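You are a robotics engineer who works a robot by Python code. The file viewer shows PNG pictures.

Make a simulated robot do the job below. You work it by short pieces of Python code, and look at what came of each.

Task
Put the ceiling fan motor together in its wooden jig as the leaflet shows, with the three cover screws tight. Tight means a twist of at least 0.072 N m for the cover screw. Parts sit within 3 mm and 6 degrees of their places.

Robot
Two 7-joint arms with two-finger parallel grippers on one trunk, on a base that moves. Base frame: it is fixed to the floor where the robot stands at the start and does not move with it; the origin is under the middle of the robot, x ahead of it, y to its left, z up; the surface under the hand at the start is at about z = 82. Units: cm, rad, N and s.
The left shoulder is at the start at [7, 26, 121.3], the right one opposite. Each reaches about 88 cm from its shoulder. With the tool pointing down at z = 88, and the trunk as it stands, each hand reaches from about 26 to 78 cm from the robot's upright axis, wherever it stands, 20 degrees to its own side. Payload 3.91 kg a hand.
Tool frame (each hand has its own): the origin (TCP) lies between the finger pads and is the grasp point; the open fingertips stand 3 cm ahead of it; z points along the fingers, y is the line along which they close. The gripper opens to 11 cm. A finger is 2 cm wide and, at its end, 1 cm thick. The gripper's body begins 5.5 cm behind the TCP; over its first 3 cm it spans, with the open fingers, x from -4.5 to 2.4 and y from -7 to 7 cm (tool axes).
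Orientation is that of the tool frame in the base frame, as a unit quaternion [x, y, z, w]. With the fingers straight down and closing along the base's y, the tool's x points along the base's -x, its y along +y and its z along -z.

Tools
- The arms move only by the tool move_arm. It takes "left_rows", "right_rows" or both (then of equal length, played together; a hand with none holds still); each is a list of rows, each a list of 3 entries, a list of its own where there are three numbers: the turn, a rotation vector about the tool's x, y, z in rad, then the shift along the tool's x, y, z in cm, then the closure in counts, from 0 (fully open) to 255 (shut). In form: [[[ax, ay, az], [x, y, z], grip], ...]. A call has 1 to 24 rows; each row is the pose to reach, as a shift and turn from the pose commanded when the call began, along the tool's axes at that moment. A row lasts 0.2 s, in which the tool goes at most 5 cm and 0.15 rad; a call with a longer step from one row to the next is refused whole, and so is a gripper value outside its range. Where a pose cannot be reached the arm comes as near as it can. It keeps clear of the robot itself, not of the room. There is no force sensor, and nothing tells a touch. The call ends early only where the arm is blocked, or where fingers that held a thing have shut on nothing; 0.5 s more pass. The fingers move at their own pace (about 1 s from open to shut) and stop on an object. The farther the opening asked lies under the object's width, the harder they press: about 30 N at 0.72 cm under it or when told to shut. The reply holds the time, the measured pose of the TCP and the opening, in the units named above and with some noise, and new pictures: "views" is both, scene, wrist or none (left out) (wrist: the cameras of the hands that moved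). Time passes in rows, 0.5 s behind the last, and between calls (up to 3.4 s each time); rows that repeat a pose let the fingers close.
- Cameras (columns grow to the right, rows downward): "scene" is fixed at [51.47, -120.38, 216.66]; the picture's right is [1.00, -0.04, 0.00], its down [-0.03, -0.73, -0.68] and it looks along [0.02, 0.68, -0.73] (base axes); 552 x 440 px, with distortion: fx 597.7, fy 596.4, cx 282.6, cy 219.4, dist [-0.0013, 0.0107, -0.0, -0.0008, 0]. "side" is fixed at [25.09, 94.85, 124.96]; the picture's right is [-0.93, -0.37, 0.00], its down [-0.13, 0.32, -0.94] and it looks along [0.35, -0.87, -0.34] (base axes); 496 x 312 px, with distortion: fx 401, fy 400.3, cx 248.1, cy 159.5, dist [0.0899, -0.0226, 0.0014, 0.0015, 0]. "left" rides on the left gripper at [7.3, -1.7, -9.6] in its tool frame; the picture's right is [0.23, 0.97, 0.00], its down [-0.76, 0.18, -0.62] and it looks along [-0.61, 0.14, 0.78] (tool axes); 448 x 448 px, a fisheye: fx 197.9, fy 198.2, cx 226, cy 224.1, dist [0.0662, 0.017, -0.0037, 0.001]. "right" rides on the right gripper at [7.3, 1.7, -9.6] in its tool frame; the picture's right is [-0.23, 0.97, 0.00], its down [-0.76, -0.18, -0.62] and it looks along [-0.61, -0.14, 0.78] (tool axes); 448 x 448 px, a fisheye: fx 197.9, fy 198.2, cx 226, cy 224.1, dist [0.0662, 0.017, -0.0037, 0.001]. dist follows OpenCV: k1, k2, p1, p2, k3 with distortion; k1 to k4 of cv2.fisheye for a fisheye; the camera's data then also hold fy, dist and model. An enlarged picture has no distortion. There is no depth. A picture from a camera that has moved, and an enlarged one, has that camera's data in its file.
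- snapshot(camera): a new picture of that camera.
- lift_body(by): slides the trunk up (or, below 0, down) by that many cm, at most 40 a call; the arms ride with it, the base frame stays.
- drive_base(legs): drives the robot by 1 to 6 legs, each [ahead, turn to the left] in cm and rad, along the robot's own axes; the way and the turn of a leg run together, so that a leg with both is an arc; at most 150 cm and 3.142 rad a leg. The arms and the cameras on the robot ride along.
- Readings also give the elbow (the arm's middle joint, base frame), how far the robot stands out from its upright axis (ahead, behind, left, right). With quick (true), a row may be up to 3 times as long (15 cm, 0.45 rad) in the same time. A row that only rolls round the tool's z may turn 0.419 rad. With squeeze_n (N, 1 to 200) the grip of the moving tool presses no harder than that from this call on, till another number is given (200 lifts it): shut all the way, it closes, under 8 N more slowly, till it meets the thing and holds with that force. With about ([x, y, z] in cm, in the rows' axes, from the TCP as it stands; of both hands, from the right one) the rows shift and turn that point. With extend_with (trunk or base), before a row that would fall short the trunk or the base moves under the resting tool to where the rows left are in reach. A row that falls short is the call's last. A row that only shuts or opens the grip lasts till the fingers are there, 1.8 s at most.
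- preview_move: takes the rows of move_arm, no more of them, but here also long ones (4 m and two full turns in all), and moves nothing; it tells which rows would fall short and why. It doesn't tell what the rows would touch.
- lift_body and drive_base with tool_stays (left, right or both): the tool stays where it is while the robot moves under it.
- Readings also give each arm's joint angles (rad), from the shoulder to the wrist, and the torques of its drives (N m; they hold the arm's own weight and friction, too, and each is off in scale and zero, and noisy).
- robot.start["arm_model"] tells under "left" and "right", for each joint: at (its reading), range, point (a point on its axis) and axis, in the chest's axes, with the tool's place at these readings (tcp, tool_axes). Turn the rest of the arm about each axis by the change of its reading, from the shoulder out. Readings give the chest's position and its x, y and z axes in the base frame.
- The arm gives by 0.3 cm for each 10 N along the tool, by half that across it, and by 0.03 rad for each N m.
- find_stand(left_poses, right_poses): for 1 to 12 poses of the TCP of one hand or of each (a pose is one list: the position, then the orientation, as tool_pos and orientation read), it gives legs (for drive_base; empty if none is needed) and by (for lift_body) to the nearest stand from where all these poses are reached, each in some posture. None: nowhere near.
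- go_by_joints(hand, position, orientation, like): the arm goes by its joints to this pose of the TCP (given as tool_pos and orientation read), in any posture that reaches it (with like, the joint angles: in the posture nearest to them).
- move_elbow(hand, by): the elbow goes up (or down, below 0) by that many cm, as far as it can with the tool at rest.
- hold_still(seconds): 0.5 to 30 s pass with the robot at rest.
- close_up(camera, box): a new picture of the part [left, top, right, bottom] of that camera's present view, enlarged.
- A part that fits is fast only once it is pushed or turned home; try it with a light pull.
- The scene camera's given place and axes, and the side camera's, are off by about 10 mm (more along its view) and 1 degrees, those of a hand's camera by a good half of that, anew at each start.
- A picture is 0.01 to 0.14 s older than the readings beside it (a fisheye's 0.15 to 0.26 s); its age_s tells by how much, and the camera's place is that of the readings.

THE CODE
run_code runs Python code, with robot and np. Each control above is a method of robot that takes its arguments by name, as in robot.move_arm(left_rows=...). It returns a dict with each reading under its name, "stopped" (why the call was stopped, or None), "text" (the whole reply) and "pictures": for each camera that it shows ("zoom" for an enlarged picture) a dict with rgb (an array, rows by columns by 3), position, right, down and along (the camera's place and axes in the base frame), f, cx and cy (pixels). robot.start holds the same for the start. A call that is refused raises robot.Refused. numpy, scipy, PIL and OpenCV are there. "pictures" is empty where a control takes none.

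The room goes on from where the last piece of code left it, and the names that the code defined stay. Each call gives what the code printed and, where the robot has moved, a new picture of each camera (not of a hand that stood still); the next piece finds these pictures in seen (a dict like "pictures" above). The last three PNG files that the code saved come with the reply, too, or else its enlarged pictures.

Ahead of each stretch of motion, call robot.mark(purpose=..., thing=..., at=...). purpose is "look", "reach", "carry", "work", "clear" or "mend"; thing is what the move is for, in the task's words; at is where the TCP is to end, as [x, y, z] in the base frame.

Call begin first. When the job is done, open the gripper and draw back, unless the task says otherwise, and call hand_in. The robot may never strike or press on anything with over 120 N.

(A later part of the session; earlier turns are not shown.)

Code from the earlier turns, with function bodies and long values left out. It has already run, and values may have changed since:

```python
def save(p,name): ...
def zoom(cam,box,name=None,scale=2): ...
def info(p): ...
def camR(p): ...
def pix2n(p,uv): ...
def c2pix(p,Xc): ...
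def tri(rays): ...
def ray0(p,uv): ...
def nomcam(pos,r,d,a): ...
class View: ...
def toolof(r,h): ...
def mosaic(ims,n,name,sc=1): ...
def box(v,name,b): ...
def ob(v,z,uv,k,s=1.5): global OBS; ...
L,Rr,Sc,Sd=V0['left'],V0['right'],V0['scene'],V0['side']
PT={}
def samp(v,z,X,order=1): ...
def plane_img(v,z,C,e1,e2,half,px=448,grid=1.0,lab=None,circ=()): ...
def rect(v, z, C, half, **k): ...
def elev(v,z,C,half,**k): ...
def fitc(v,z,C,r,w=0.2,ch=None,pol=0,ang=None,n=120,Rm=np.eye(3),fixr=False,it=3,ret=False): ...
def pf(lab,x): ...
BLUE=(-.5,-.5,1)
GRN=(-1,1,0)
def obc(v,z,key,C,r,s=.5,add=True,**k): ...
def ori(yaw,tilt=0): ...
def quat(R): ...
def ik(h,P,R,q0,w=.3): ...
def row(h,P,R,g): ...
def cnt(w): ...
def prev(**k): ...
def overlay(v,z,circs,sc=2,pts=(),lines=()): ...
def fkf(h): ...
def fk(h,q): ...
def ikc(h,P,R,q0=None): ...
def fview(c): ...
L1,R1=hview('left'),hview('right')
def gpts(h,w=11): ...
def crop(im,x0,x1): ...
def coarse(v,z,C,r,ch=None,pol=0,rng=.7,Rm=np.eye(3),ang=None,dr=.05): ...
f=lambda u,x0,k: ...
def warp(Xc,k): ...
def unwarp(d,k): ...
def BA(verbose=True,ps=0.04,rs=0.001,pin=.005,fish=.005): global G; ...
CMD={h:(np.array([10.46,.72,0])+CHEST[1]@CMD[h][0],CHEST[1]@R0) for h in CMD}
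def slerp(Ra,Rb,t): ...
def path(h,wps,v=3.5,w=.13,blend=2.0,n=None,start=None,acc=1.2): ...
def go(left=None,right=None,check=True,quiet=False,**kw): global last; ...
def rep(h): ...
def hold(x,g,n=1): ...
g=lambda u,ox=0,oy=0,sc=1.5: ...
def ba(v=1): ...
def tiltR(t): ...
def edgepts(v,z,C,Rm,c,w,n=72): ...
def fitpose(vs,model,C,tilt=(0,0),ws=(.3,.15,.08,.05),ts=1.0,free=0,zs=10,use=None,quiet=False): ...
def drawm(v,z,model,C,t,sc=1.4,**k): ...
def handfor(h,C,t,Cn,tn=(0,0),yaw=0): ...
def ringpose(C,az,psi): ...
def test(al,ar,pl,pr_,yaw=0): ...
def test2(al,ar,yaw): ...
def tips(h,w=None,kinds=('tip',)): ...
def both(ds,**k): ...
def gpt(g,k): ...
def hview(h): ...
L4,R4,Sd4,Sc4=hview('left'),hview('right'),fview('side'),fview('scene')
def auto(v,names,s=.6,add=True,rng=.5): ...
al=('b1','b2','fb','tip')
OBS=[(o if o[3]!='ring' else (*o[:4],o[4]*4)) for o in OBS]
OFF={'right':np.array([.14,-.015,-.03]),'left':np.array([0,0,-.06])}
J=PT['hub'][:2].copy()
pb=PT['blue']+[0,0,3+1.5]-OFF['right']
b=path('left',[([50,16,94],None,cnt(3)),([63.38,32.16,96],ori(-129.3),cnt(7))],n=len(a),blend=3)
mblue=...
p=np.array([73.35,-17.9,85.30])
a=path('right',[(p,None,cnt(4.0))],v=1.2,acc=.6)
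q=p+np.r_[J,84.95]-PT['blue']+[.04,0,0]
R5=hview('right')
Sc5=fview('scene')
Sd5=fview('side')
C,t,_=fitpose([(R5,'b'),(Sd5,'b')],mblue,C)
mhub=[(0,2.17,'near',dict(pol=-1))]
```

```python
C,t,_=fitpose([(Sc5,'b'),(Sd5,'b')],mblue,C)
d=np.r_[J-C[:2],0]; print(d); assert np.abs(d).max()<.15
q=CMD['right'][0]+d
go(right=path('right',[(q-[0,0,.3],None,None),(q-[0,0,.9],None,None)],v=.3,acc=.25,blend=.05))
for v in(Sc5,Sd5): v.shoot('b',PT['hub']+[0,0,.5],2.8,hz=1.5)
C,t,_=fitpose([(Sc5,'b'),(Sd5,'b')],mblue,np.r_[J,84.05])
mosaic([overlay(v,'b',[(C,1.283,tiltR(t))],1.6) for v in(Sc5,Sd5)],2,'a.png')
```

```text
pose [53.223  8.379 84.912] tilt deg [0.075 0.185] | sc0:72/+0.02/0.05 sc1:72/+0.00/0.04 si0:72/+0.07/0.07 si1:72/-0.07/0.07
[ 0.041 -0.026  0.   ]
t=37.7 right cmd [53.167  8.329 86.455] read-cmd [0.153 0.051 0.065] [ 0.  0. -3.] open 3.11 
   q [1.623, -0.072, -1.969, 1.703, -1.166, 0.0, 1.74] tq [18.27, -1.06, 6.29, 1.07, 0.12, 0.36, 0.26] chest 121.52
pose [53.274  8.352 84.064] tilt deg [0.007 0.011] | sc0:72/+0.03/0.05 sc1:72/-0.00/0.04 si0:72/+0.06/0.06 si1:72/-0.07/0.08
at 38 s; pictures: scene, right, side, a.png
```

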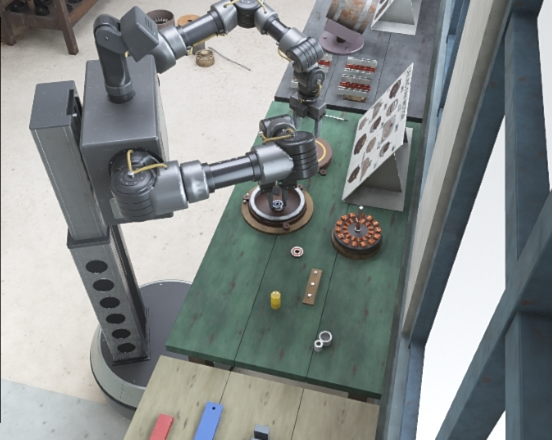

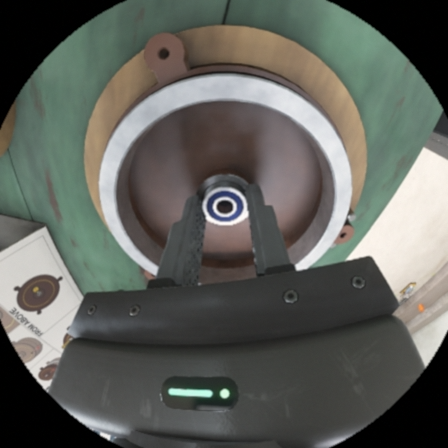

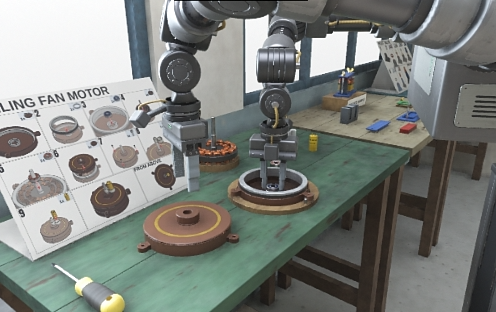

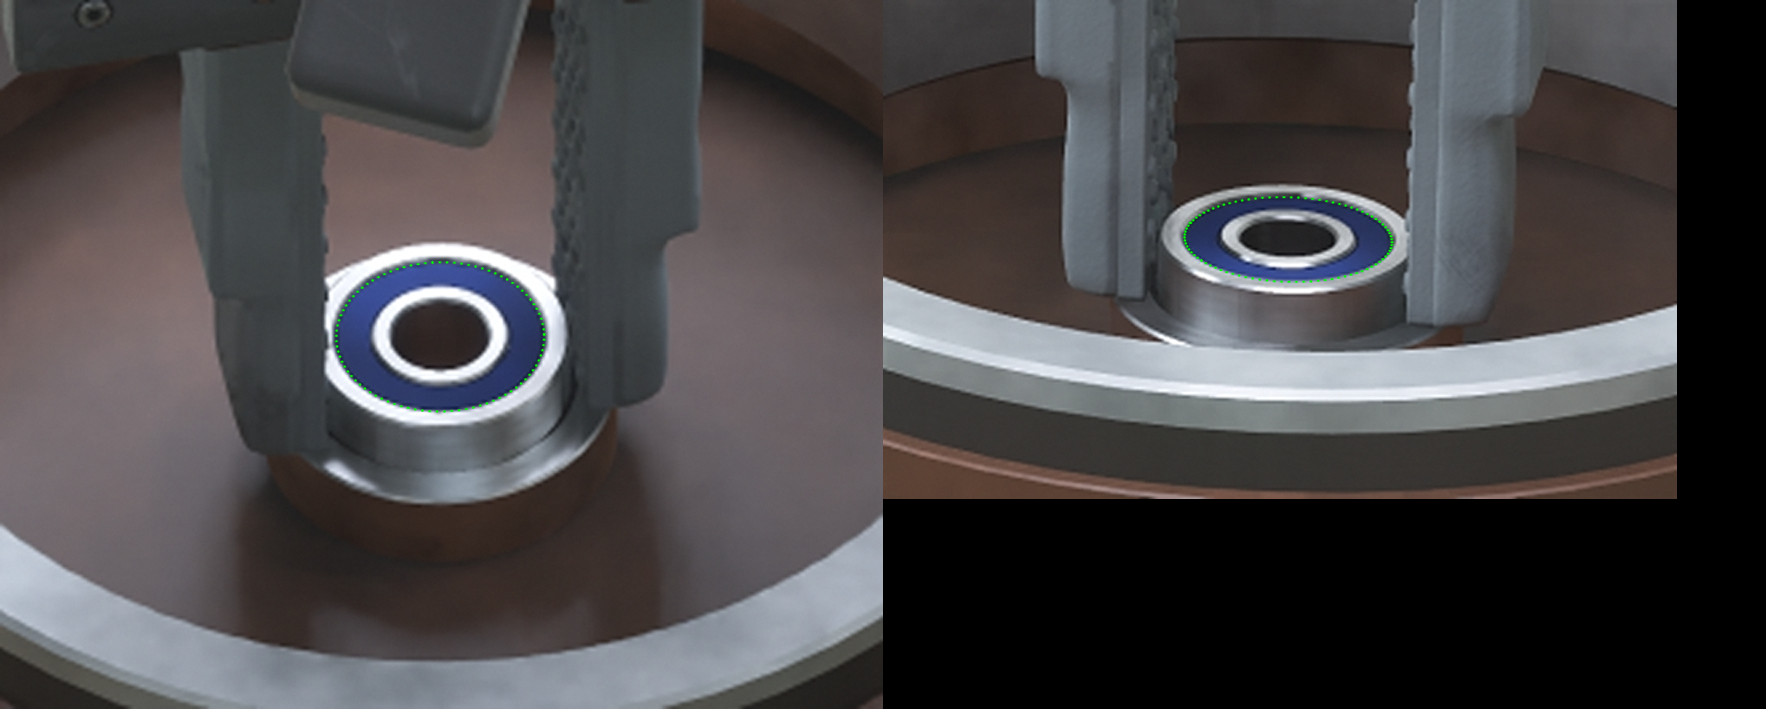

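```python
robot.mark(purpose='work',thing='blue bearing',at=(CMD['right'][0]+[0,0,.2]).tolist())
s=(CMD['right'][0],CMD['right'][1],cnt(3.8))
a=[s]+path('right',[(s[0]+[0,0,1.15],None,None)],start=s,v=.8,acc=.5)
go(right=a+hold(a[-1],cnt(1.3)))
for v in(Sc5,Sd5): v.shoot('b',PT['hub']+[0,0,.5],2.8,hz=1.5)
C,t,_=fitpose([(Sc5,'b'),(Sd5,'b')],mblue,np.r_[J,83.9],ts=.003)
mosaic([overlay(v,'b',[(C,1.283,tiltR(t))],1.4) for v in(Sc5,Sd5)],2,'a.png')
```

```text
t=41.2 right cmd [53.167  8.329 87.605] read-cmd [0.203 0.051 0.005] [ 0.  0. -3.] open 1.33 
   q [1.644, -0.065, -1.951, 1.719, -1.18, 0.016, 1.751] tq [20.57, 0.84, 7.41, 0.41, -0.1, 0.09, 0.24] chest 121.52
pose [53.281  8.33  83.694] tilt deg [0.021 0.066] | sc0:47/-0.02/0.06 sc1:56/+0.01/0.04 si0:72/+0.08/0.09 si1:72/-0.08/0.08
at 41 s; pictures: scene, right, side, a.png
```

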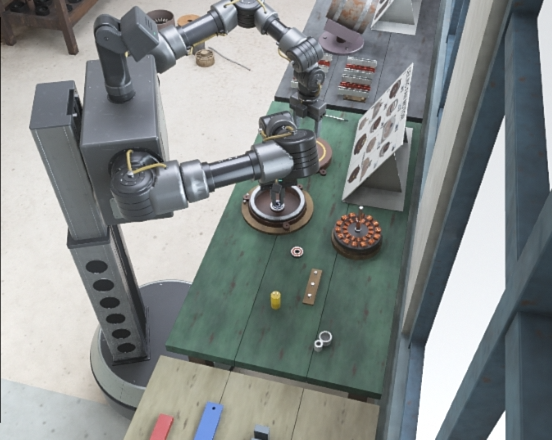

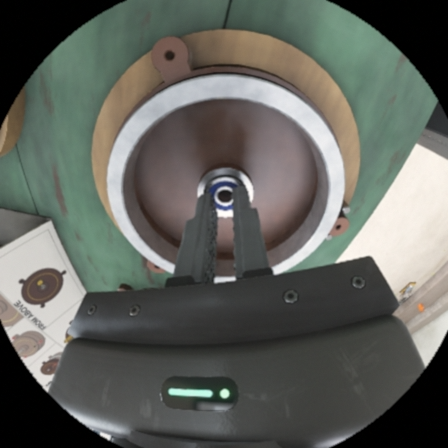

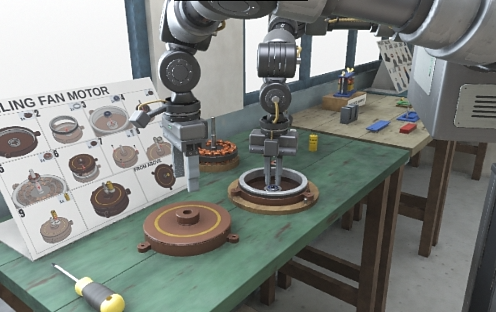

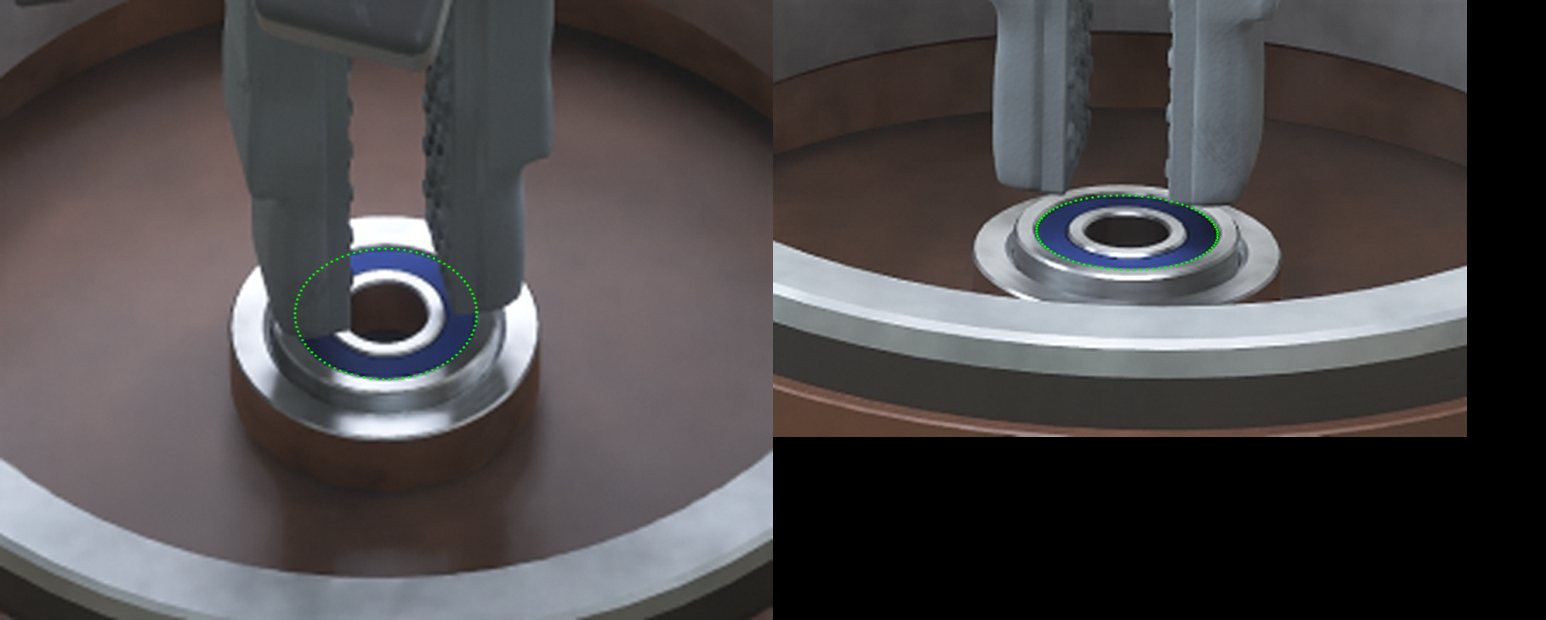

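```python
Sc5.shoot('st',[76.3,-5.5,89],8,hz=8);Sd5.shoot('st',[76.3,-5.5,89],8,hz=8)
mst=[(0,6.93,'near',dict(pol=-1)),(-1.6,7.0,'near',dict(pol=0)),(0,6.95,'far',dict(pol=1,ch=GRN)),(.85,.88,'near',dict(pol=-1)),(4.35,.72,'near',dict(pol=-1)),(9.85,.45,'all',dict(pol=-1))]
C,t,mst=fitpose([(Sc5,'st'),(Sd,'stator'),(Sd,'shaft'),(R1,'stator')],mst,[76.3,-5.55,86.38],ws=(.25,.15,.08,.05),free=.1,zs=.02,use=[None,(0,1,3),(3,4),(0,2,3)]);print([np.round(c[:2],3) for c in mst]); STC=C
mosaic([drawm(v,z,mst,C,t,1.5) for v,z in[(Sc5,'st'),(Sd,'stator'),(Sd,'shaft')]]+[rect(R1,'stator',C+[0,0,.8],7.5,px=660)],2,'a.png')
p5=zoom('side',[0,155,85,210]); p6=zoom('side',[0,100,190,250])
Sd5.z['p5']=p5;Sd5.z['p6']=p6
e1=np.array([np.sin(np.radians(-15.6)),-np.cos(np.radians(15.6)),0]); up=np.array([88.4,6.28,108.7])-[73.98,10.45,82.5]; up-=e1*(up@e1); up/=np.linalg.norm(up)
O=np.array([73.85,10.3,82.6]); nrm=np.cross(e1,up)
def onleaf(v,z,uv): o,d=v.ray(z,uv); return o+d*((O-o)@nrm)/(d@nrm)
mosaic([plane_img(Sd5,'p5',onleaf(Sd,'full',(41,188)),e1,-up,6,px=800,grid=0),plane_img(Sd5,'p6',onleaf(Sd,'full',(85,168)),e1,-up,21,px=800,grid=0)],2,'b.png')
```

```text
pose [76.38  -5.425 86.373] tilt deg [0.007 0.069] | sc0:30/+0.13/0.57 sc1:30/-0.02/0.11 sc2:34/+0.32/0.52 sc3:32/-0.09/0.10 sc4:32/+0.03/0.07 sc5:72/-0.01/0.04 si0:30/-0.04/0.12 si1:30/-0.01/0.12 si3:32/+0.01/0.04 si3:32/-0.02/0.07 si4:32/-0.01/0.05 ri0:23/+0.04/0.13 ri2:33/-0.22/0.32 ri3:30/+0.05/0.08
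[array([-0.176,  6.916]), array([-1.577,  7.013]), array([0.012, 7.035]), array([0.821, 0.856]), array([4.379, 0.692]), array([9.811, 0.466])]
at 41 s; pictures: a.png, b.png
```

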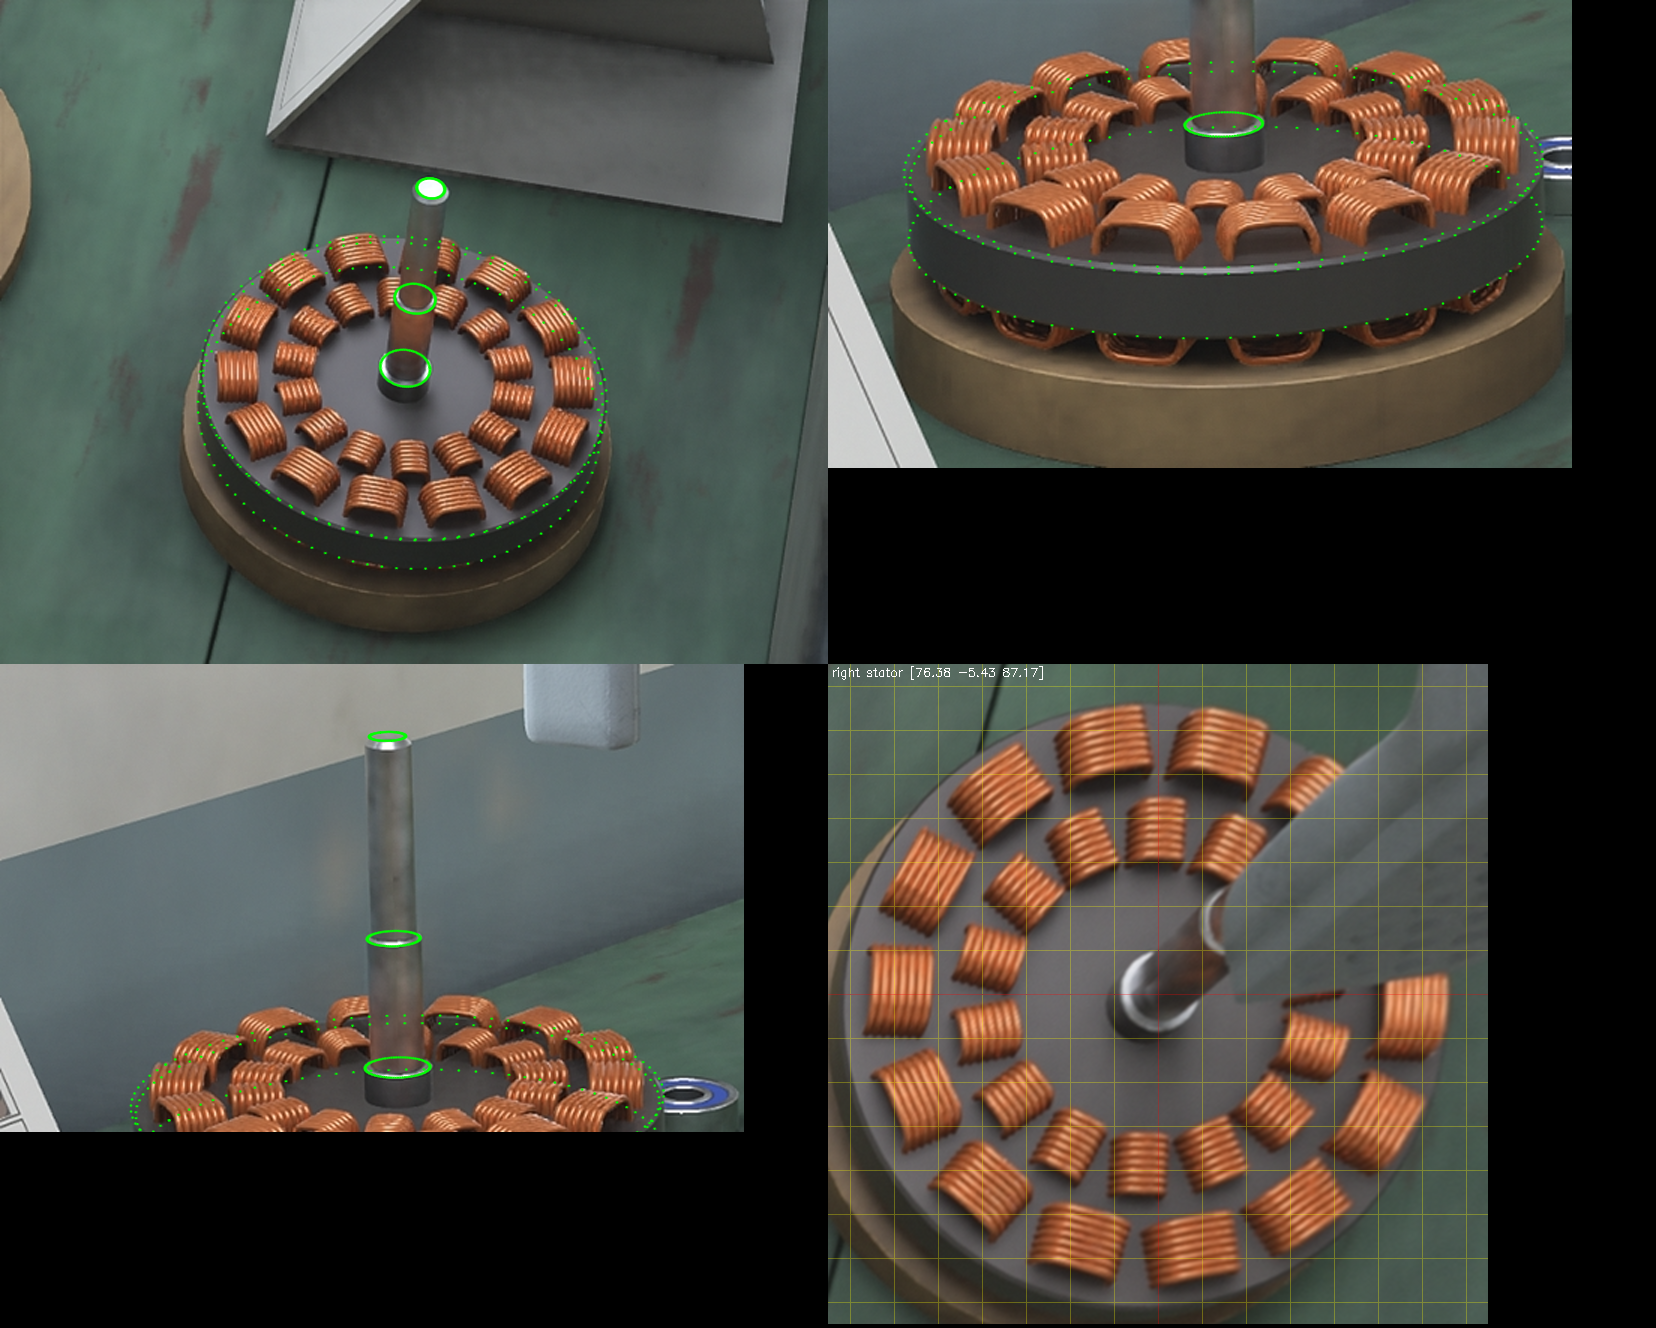

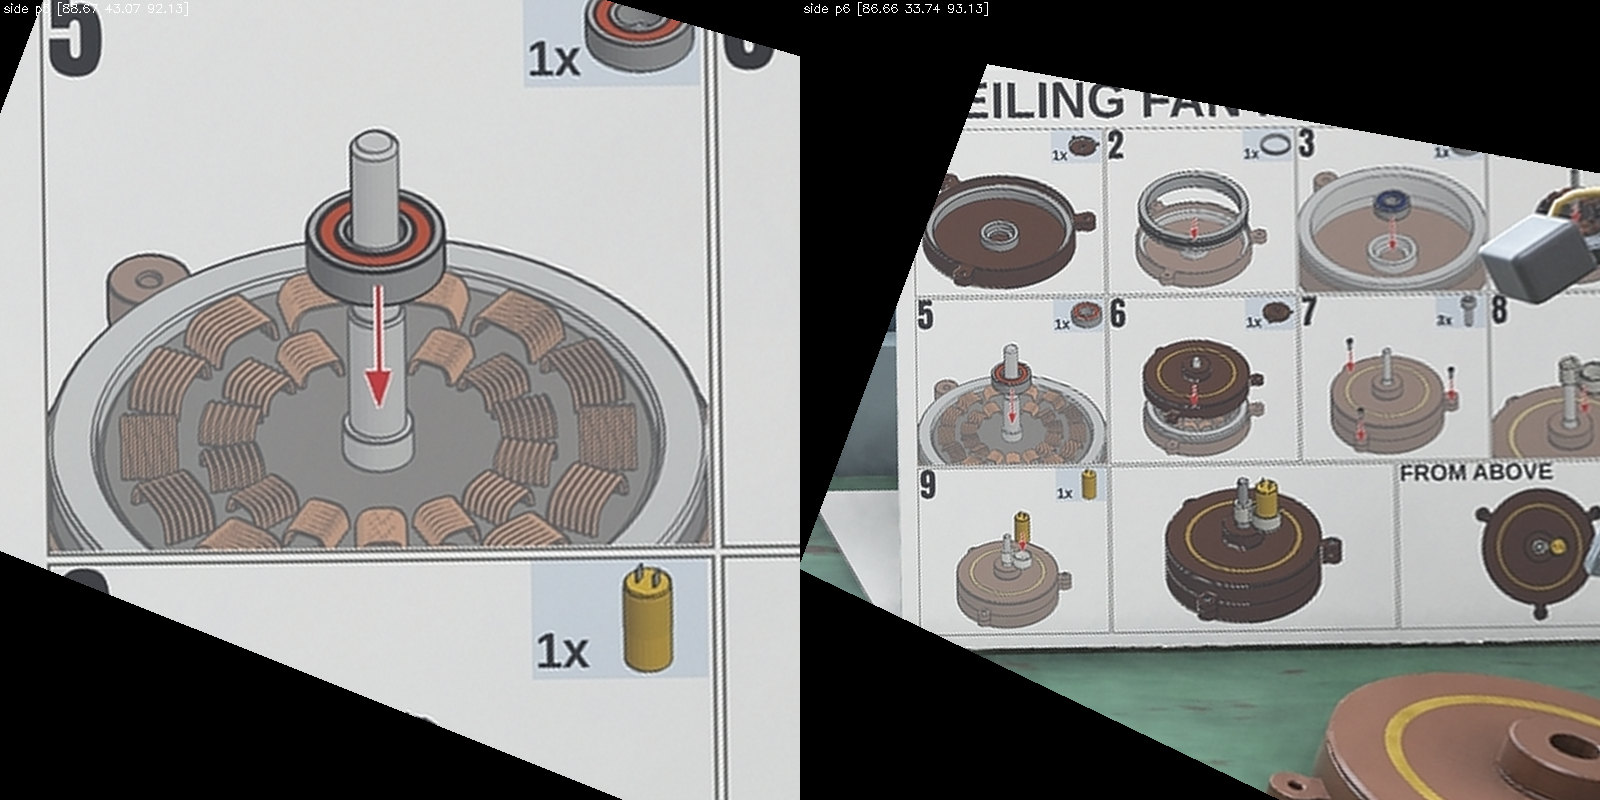

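```python
p=CMD['right'][0].copy()
go(right=path('right',[(p-[0,0,1.35],None,None)],v=.5,acc=.3))
for v in(Sd5,): v.shoot('b',PT['hub']+[0,0,.5],2.8,hz=1.5)
print(fitc(Sd5,'b',np.r_[J,83.69],1.283,ch=BLUE,pol=-1,w=.2,ang=[(85,130)],fixr=True)[0])
ps=np.r_[STC[:2],94.4]-OFF['right']-[.04,0,0]
robot.mark(purpose='reach',thing='stator',at=ps.tolist())
go(right=path('right',[(p+[0,0,5],None,None),(ps+[-6,3.5,7],None,cnt(3.4)),(ps+[0,0,7],None,None),(ps,None,None)],v=3.3,acc=.9,blend=2))
R5=hview('right');Sc5.shoot('g',ps,4,hz=5);Sd5.shoot('g',ps,4,hz=5);R5.shoot('g',[*STC[:2],88],7,hz=1)
C,t,_=fitpose([(R5,'g')],mst,STC,use=[(0,3,4,5)],ts=.003,zs=.05)
mosaic([drawm(v,'g',mst,STC,(0,0),1.4,pts=tips('right')) for v in(R5,Sc5,Sd5)]+[overlay(Sd5,'b',[(np.r_[J,83.69],1.283)],1.4)],2,'a.png')
```

```text
t=42.2 right cmd [53.167  8.329 86.255] read-cmd [ 0.263 -0.019  0.475] [ 0.  0. -3.] open 1.33 
   q [1.625, -0.068, -1.962, 1.7, -1.173, 0.005, 1.735] tq [14.87, -1.12, 4.36, 0.06, 0.36, -0.04, 0.18] chest 121.67
[53.295  8.317 83.69 ]
t=46.1 right cmd [76.2  -5.41 94.43] read-cmd [ 0.26  0.02 -0.02] [-3. -3. -0.] open 3.5 
   q [1.794, 0.126, -2.19, 1.115, -1.124, 0.447, 0.997] tq [24.45, -0.45, 5.09, -2.49, 0.02, 0.04, 0.16] chest 121.53
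pose [76.414 -5.398 86.3  ] tilt deg [-0.089 -0.178] | ri0:5/+0.33/0.33 ri3:29/-0.07/0.08 ri4:29/+0.05/0.06 ri5:72/+0.08/0.08
at 46 s; pictures: scene, right, side, a.png
```

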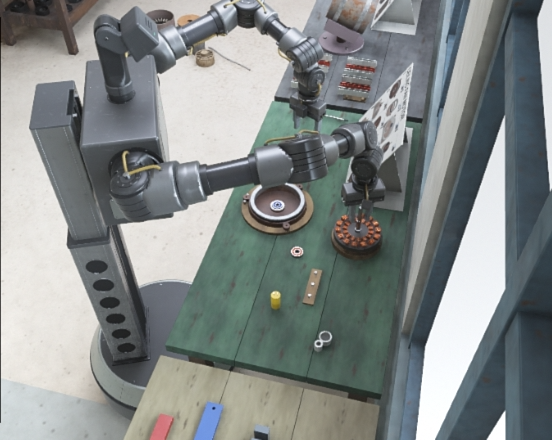

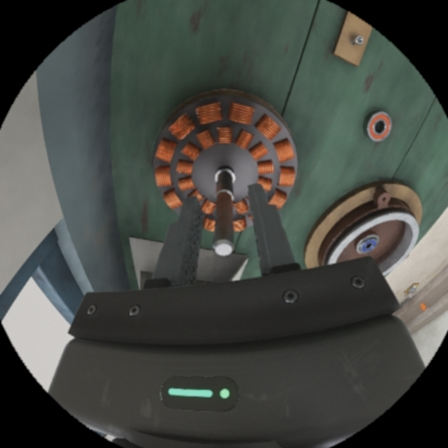

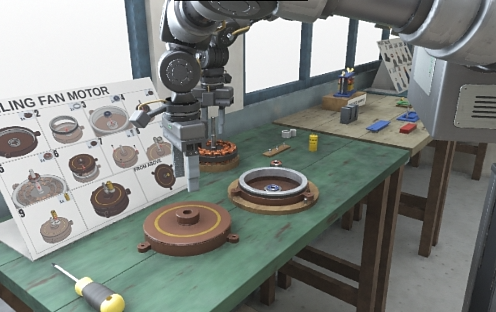

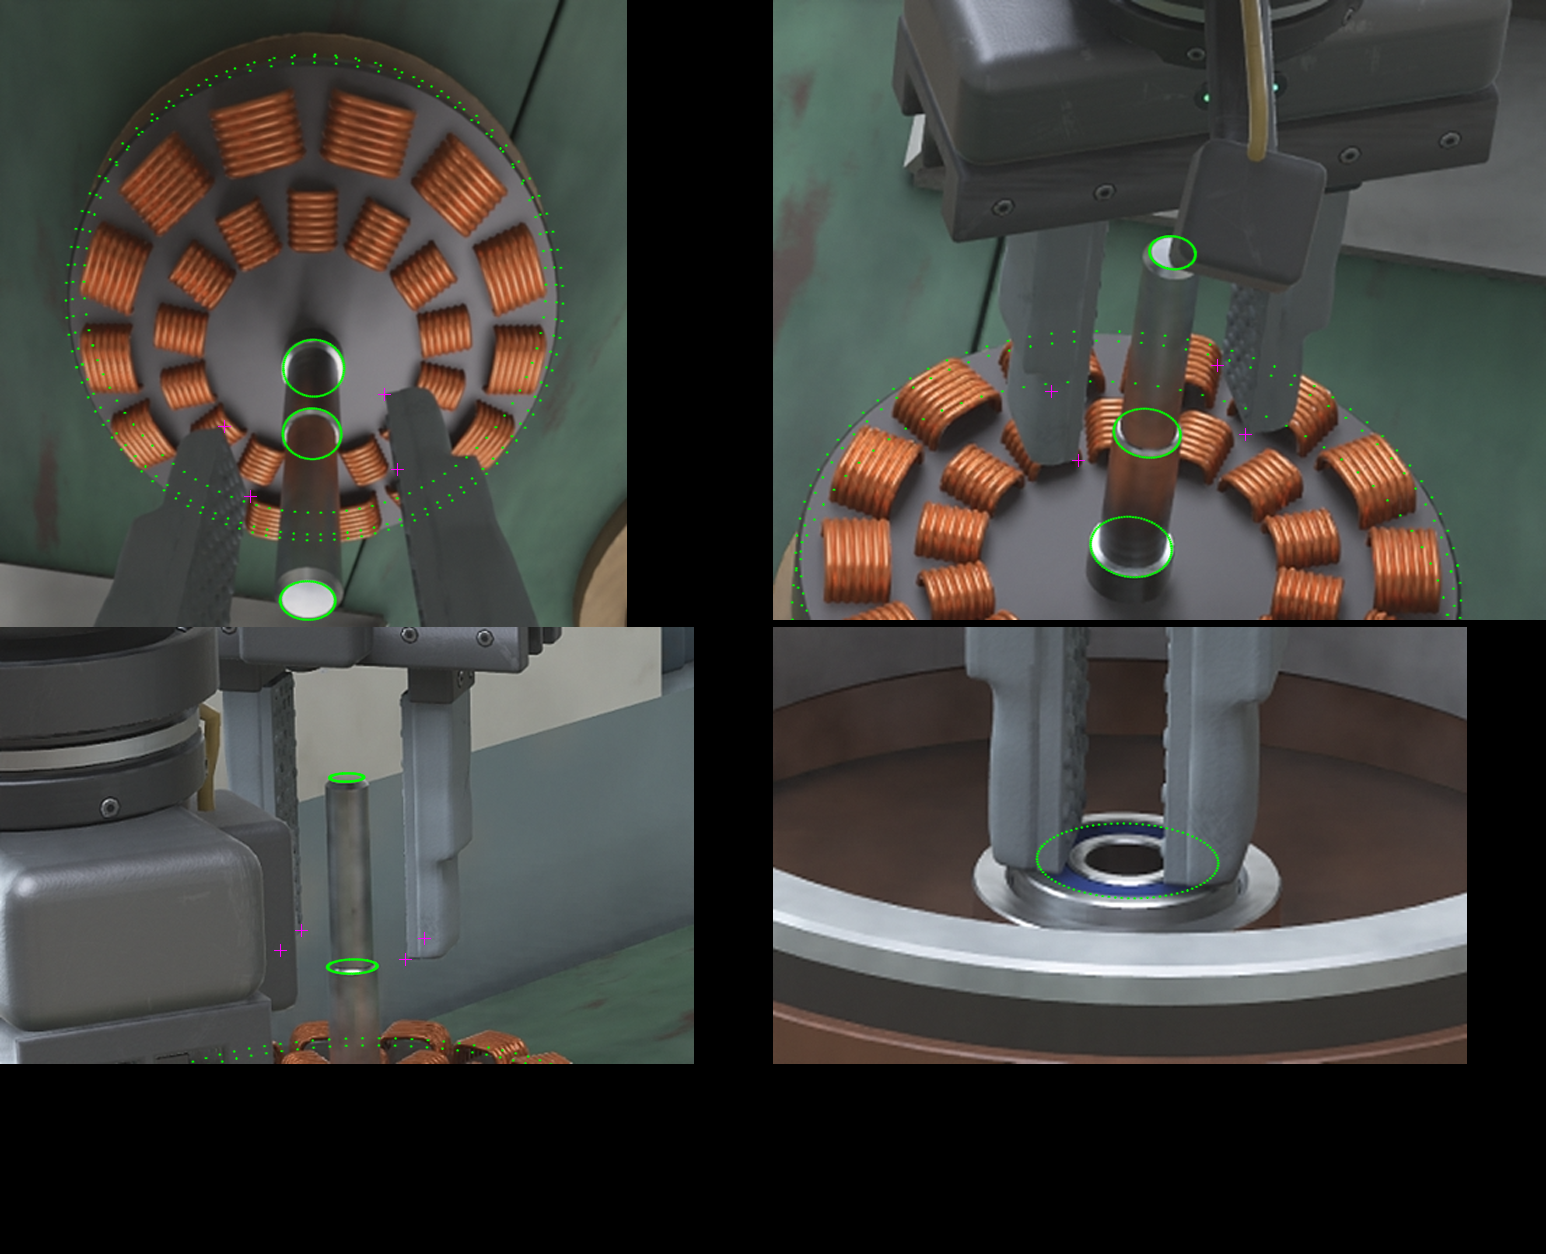

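```python
p=CMD['right'][0].copy(); R=CMD['right'][1]
robot.mark(purpose='carry',thing='stator',at=[J[0],J[1],93.5])
s=(p,R,255)
go(right=[s,s]+path('right',[(p+[0,0,1.7],None,None)],start=s,v=.6,acc=.25),squeeze_n=200)
R5=hview('right');C=STC+[0,0,1.3];Sc5.shoot('g',C+[0,0,3],8,hz=7);Sd5.shoot('g',C+[0,0,3],7,hz=7);R5.shoot('g',C+[0,0,1.5],7,hz=1)
C,t,_=fitpose([(Sc5,'g'),(Sd5,'g')],mst,C,use=[(0,1,3,4,5),(0,1,3,4)],ws=(.4,.25,.15,.08,.05))
mosaic([drawm(v,'g',mst,C,t,1.4,pts=tips('right')) for v in(R5,Sc5,Sd5)],2,'a.png')
```

```text
t=49.0 right cmd [76.2  -5.41 96.13] read-cmd [ 0.21 -0.1   0.02] [-3. -0. -0.] open 1.18 
   q [1.824, 0.129, -2.176, 1.127, -1.148, 0.461, 0.997] tq [33.15, 1.05, 7.94, -4.11, -0.08, -0.1, 0.25] chest 121.5
pose [76.351 -5.369 88.01 ] tilt deg [0.103 0.102] | sc0:30/-0.49/0.53 sc1:29/+0.07/0.19 sc3:32/-0.06/0.07 sc4:32/+0.05/0.09 sc5:50/+0.19/0.32 si0:27/-0.00/0.10 si1:27/+0.04/0.26 si3:32/-0.09/0.10 si4:31/+0.19/0.22
at 49 s; pictures: scene, right, side, a.png
```

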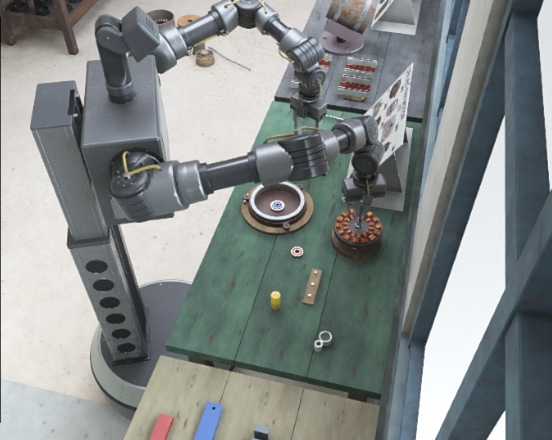

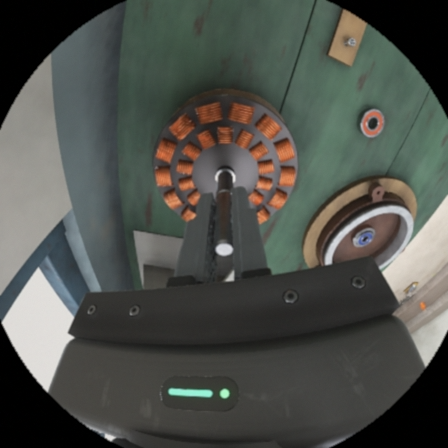

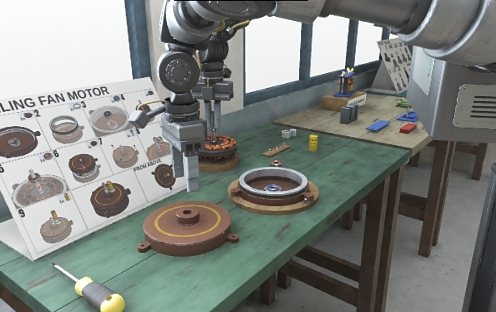

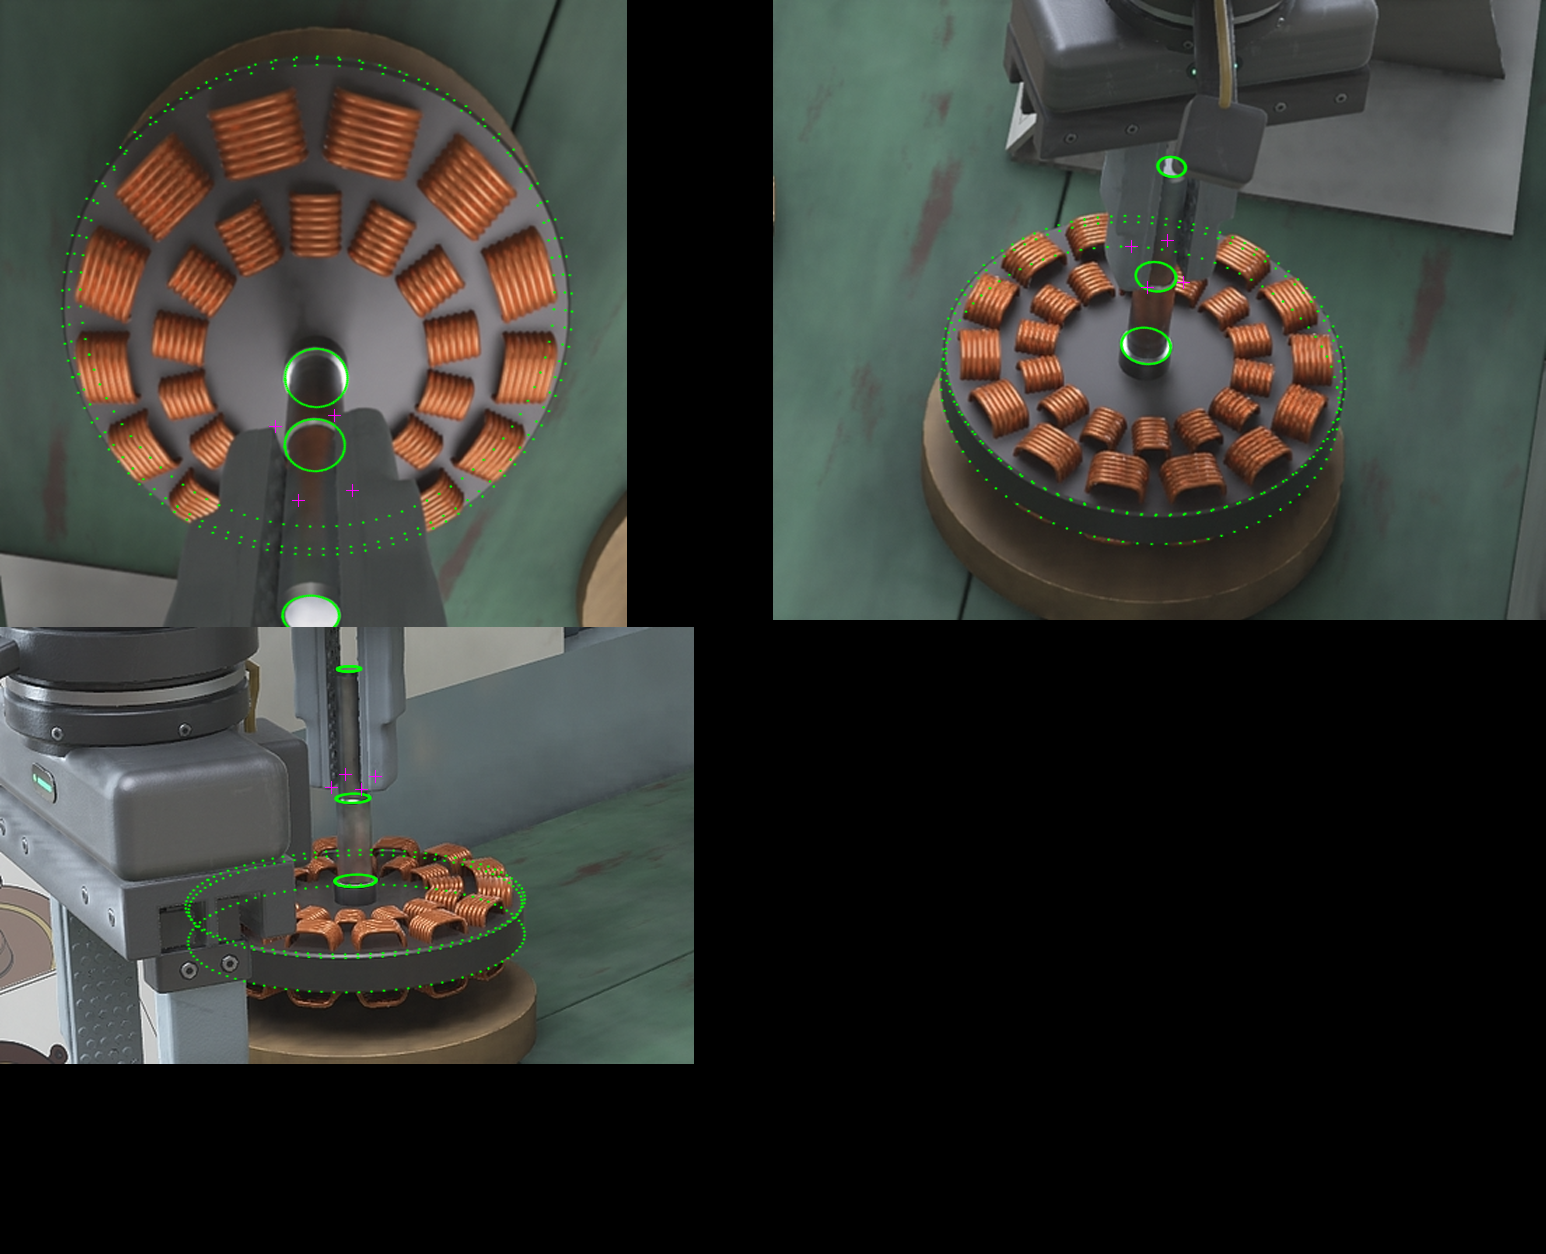

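```python
p=CMD['right'][0].copy(); q=p+np.r_[J,88.45]-C+[.07,0,0]
go(right=path('right',[(p+[0,0,3.8],None,None),(q+[0,0,3.3],None,None),(q,None,None)],v=2.2,acc=.35,blend=1.5))
R5=hview('right');C=np.r_[J,88.45];Sc5.shoot('g',C+[0,0,1],9,hz=6);Sd5.shoot('g',C+[0,0,3],8,hz=7);Sd5.shoot('d',C-[0,0,1],8.5,hz=2);R5.shoot('g',C+[0,0,0],8.5,hz=1)
C,t,_=fitpose([(Sc5,'g'),(Sd5,'g'),(Sd5,'d')],mst,C,use=[(1,3,4),(3,4),(0,1,3)],ws=(.3,.15,.08,.05))
mosaic([drawm(v,z,mst,C,t,1.5) for v,z in[(R5,'g'),(Sc5,'g'),(Sd5,'g'),(Sd5,'d')]],2,'a.png')
```

```text
t=53.8 right cmd [53.183  8.312 96.57 ] read-cmd [ 0.117 -0.062 -0.03 ] [ 1.  4. -0.] open 1.18 
   q [1.848, -0.04, -1.876, 1.817, -1.194, 0.195, 1.827] tq [24.49, 3.32, 10.63, -1.61, 0.0, 0.08, 0.22] chest 121.56
pose [53.236  8.354 88.498] tilt deg [0.222 0.482] | sc1:30/-0.04/0.16 sc3:31/-0.11/0.11 sc4:26/+0.05/0.05 si3:31/-0.09/0.15 si4:29/+0.04/0.11 si0:30/-0.08/0.13 si1:30/+0.01/0.11 si3:31/+0.04/0.10
at 54 s; pictures: scene, right, side, a.png
```

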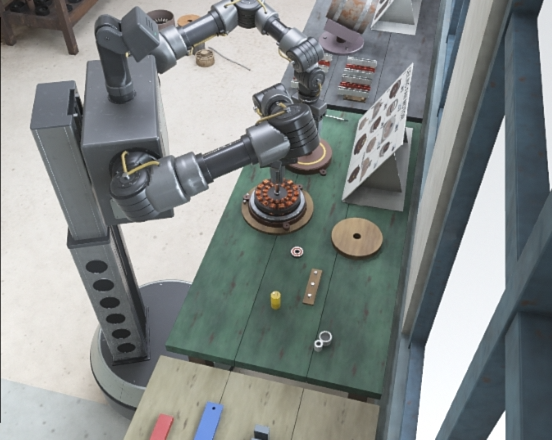

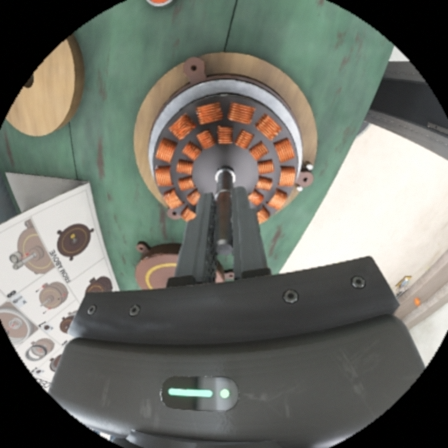

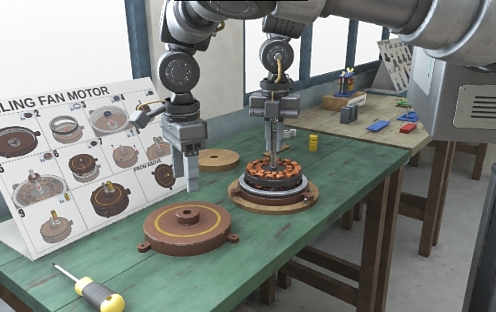

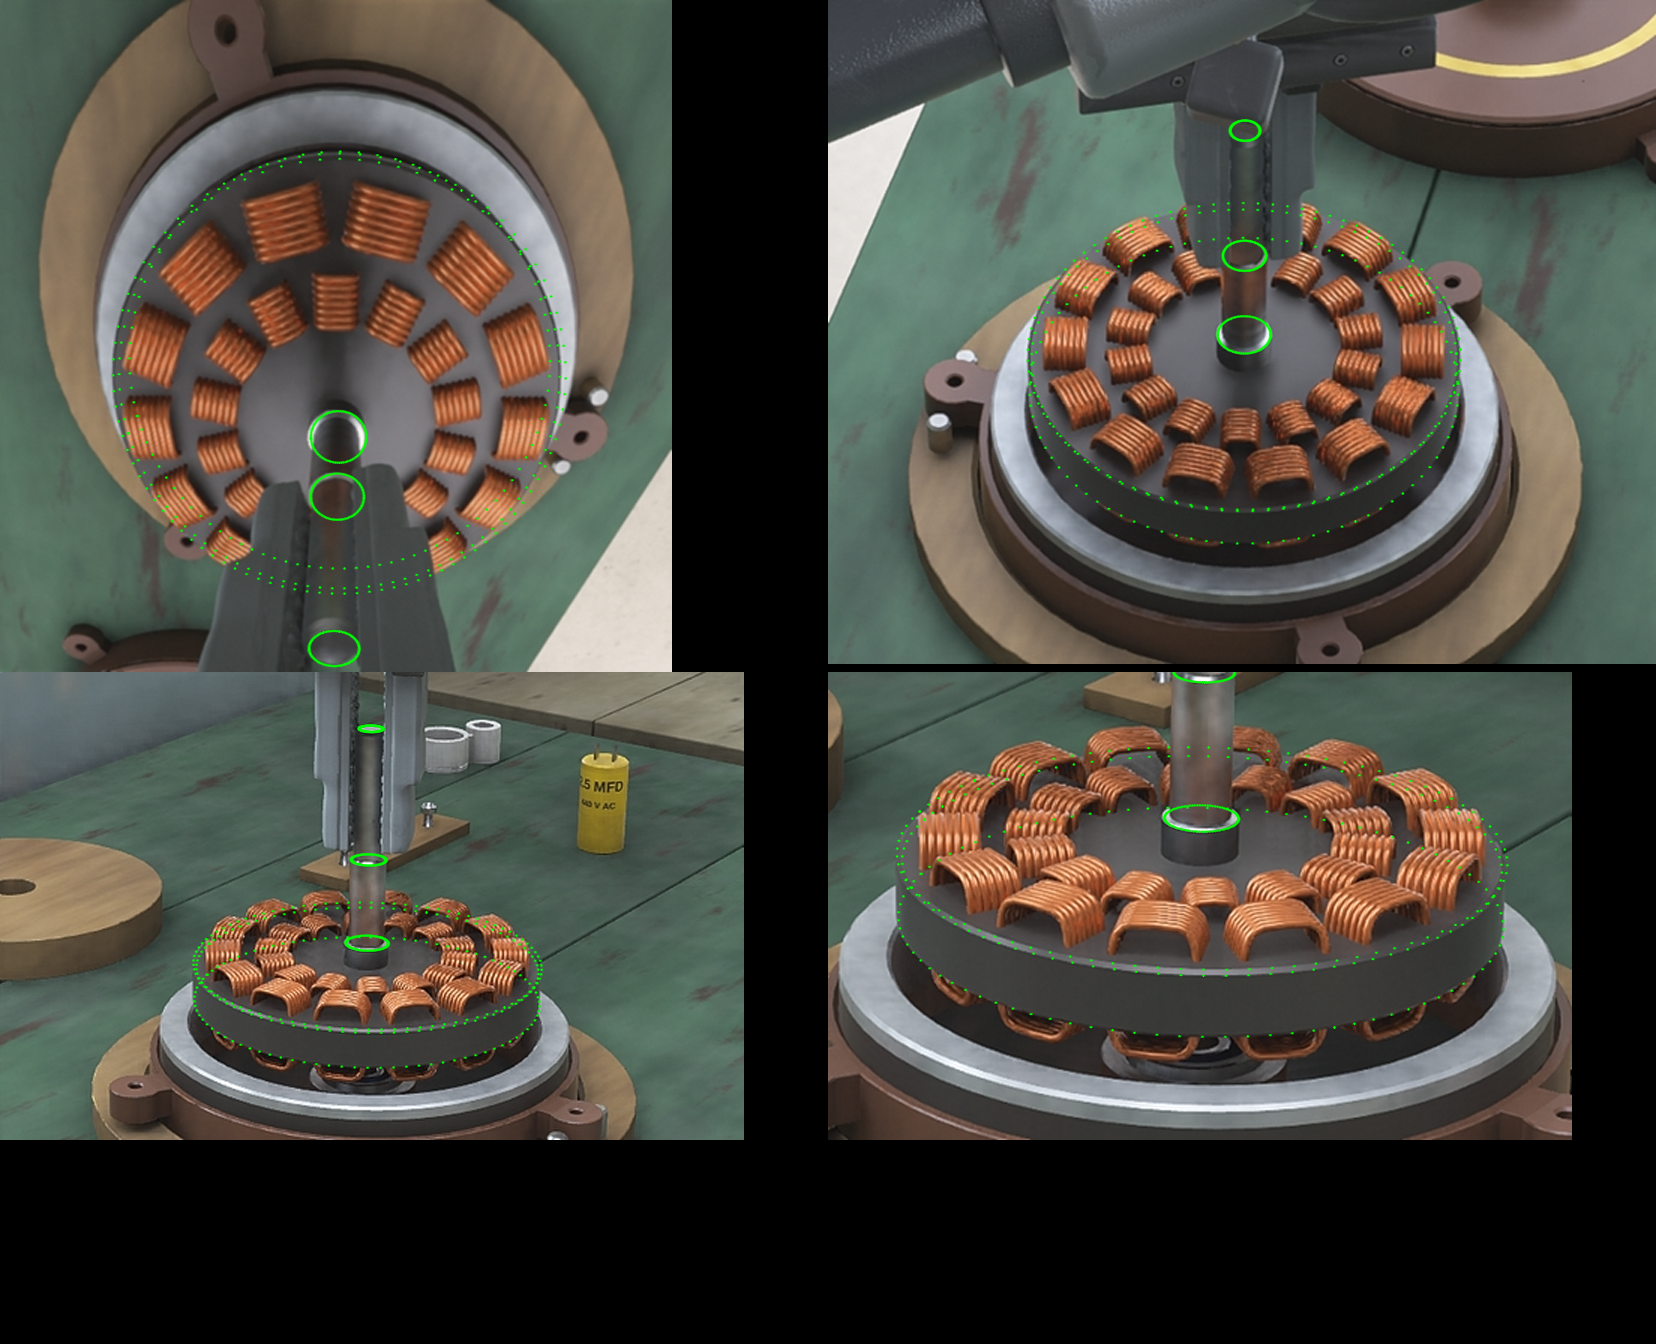

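```python
J=np.array([53.273,8.347])
p1,R=handfor('right',C,t,[*J,87.8]); p2=p1-[0,0,2.4]
go(right=path('right',[(p1,R,None),(p2,R,None)],v=.4,acc=.25,blend=.1))
C=np.r_[J,85.6];Sc5.shoot('g',C+[0,0,2],5,hz=4);Sd5.shoot('g',C+[0,0,2],4,hz=4);Sd5.shoot('d',C,9,hz=2)
C,t,_=fitpose([(Sc5,'g'),(Sd5,'g')],mst,C,use=[(3,4),(3,4)],ws=(.3,.15,.08,.05),ts=.005)
mosaic([drawm(v,z,mst[2:],C,t,1.5) for v,z in[(Sc5,'g'),(Sd5,'g'),(Sd5,'d')]],2,'a.png')
```

```text
t=55.9 right cmd [53.153  8.336 93.472] read-cmd [ 0.187 -0.016  0.148] [-1.  2. -0.] open 1.18 
   q [1.792, -0.059, -1.913, 1.794, -1.185, 0.134, 1.819] tq [22.37, 2.15, 9.34, -1.11, 0.19, -0.1, 0.21] chest 121.54
pose [53.316  8.335 85.62 ] tilt deg [-0.123 -0.11 ] | sc3:31/-0.03/0.04 sc4:26/+0.02/0.06 si3:31/+0.02/0.04 si4:29/-0.02/0.05
at 56 s; pictures: scene, right, side, a.png
```

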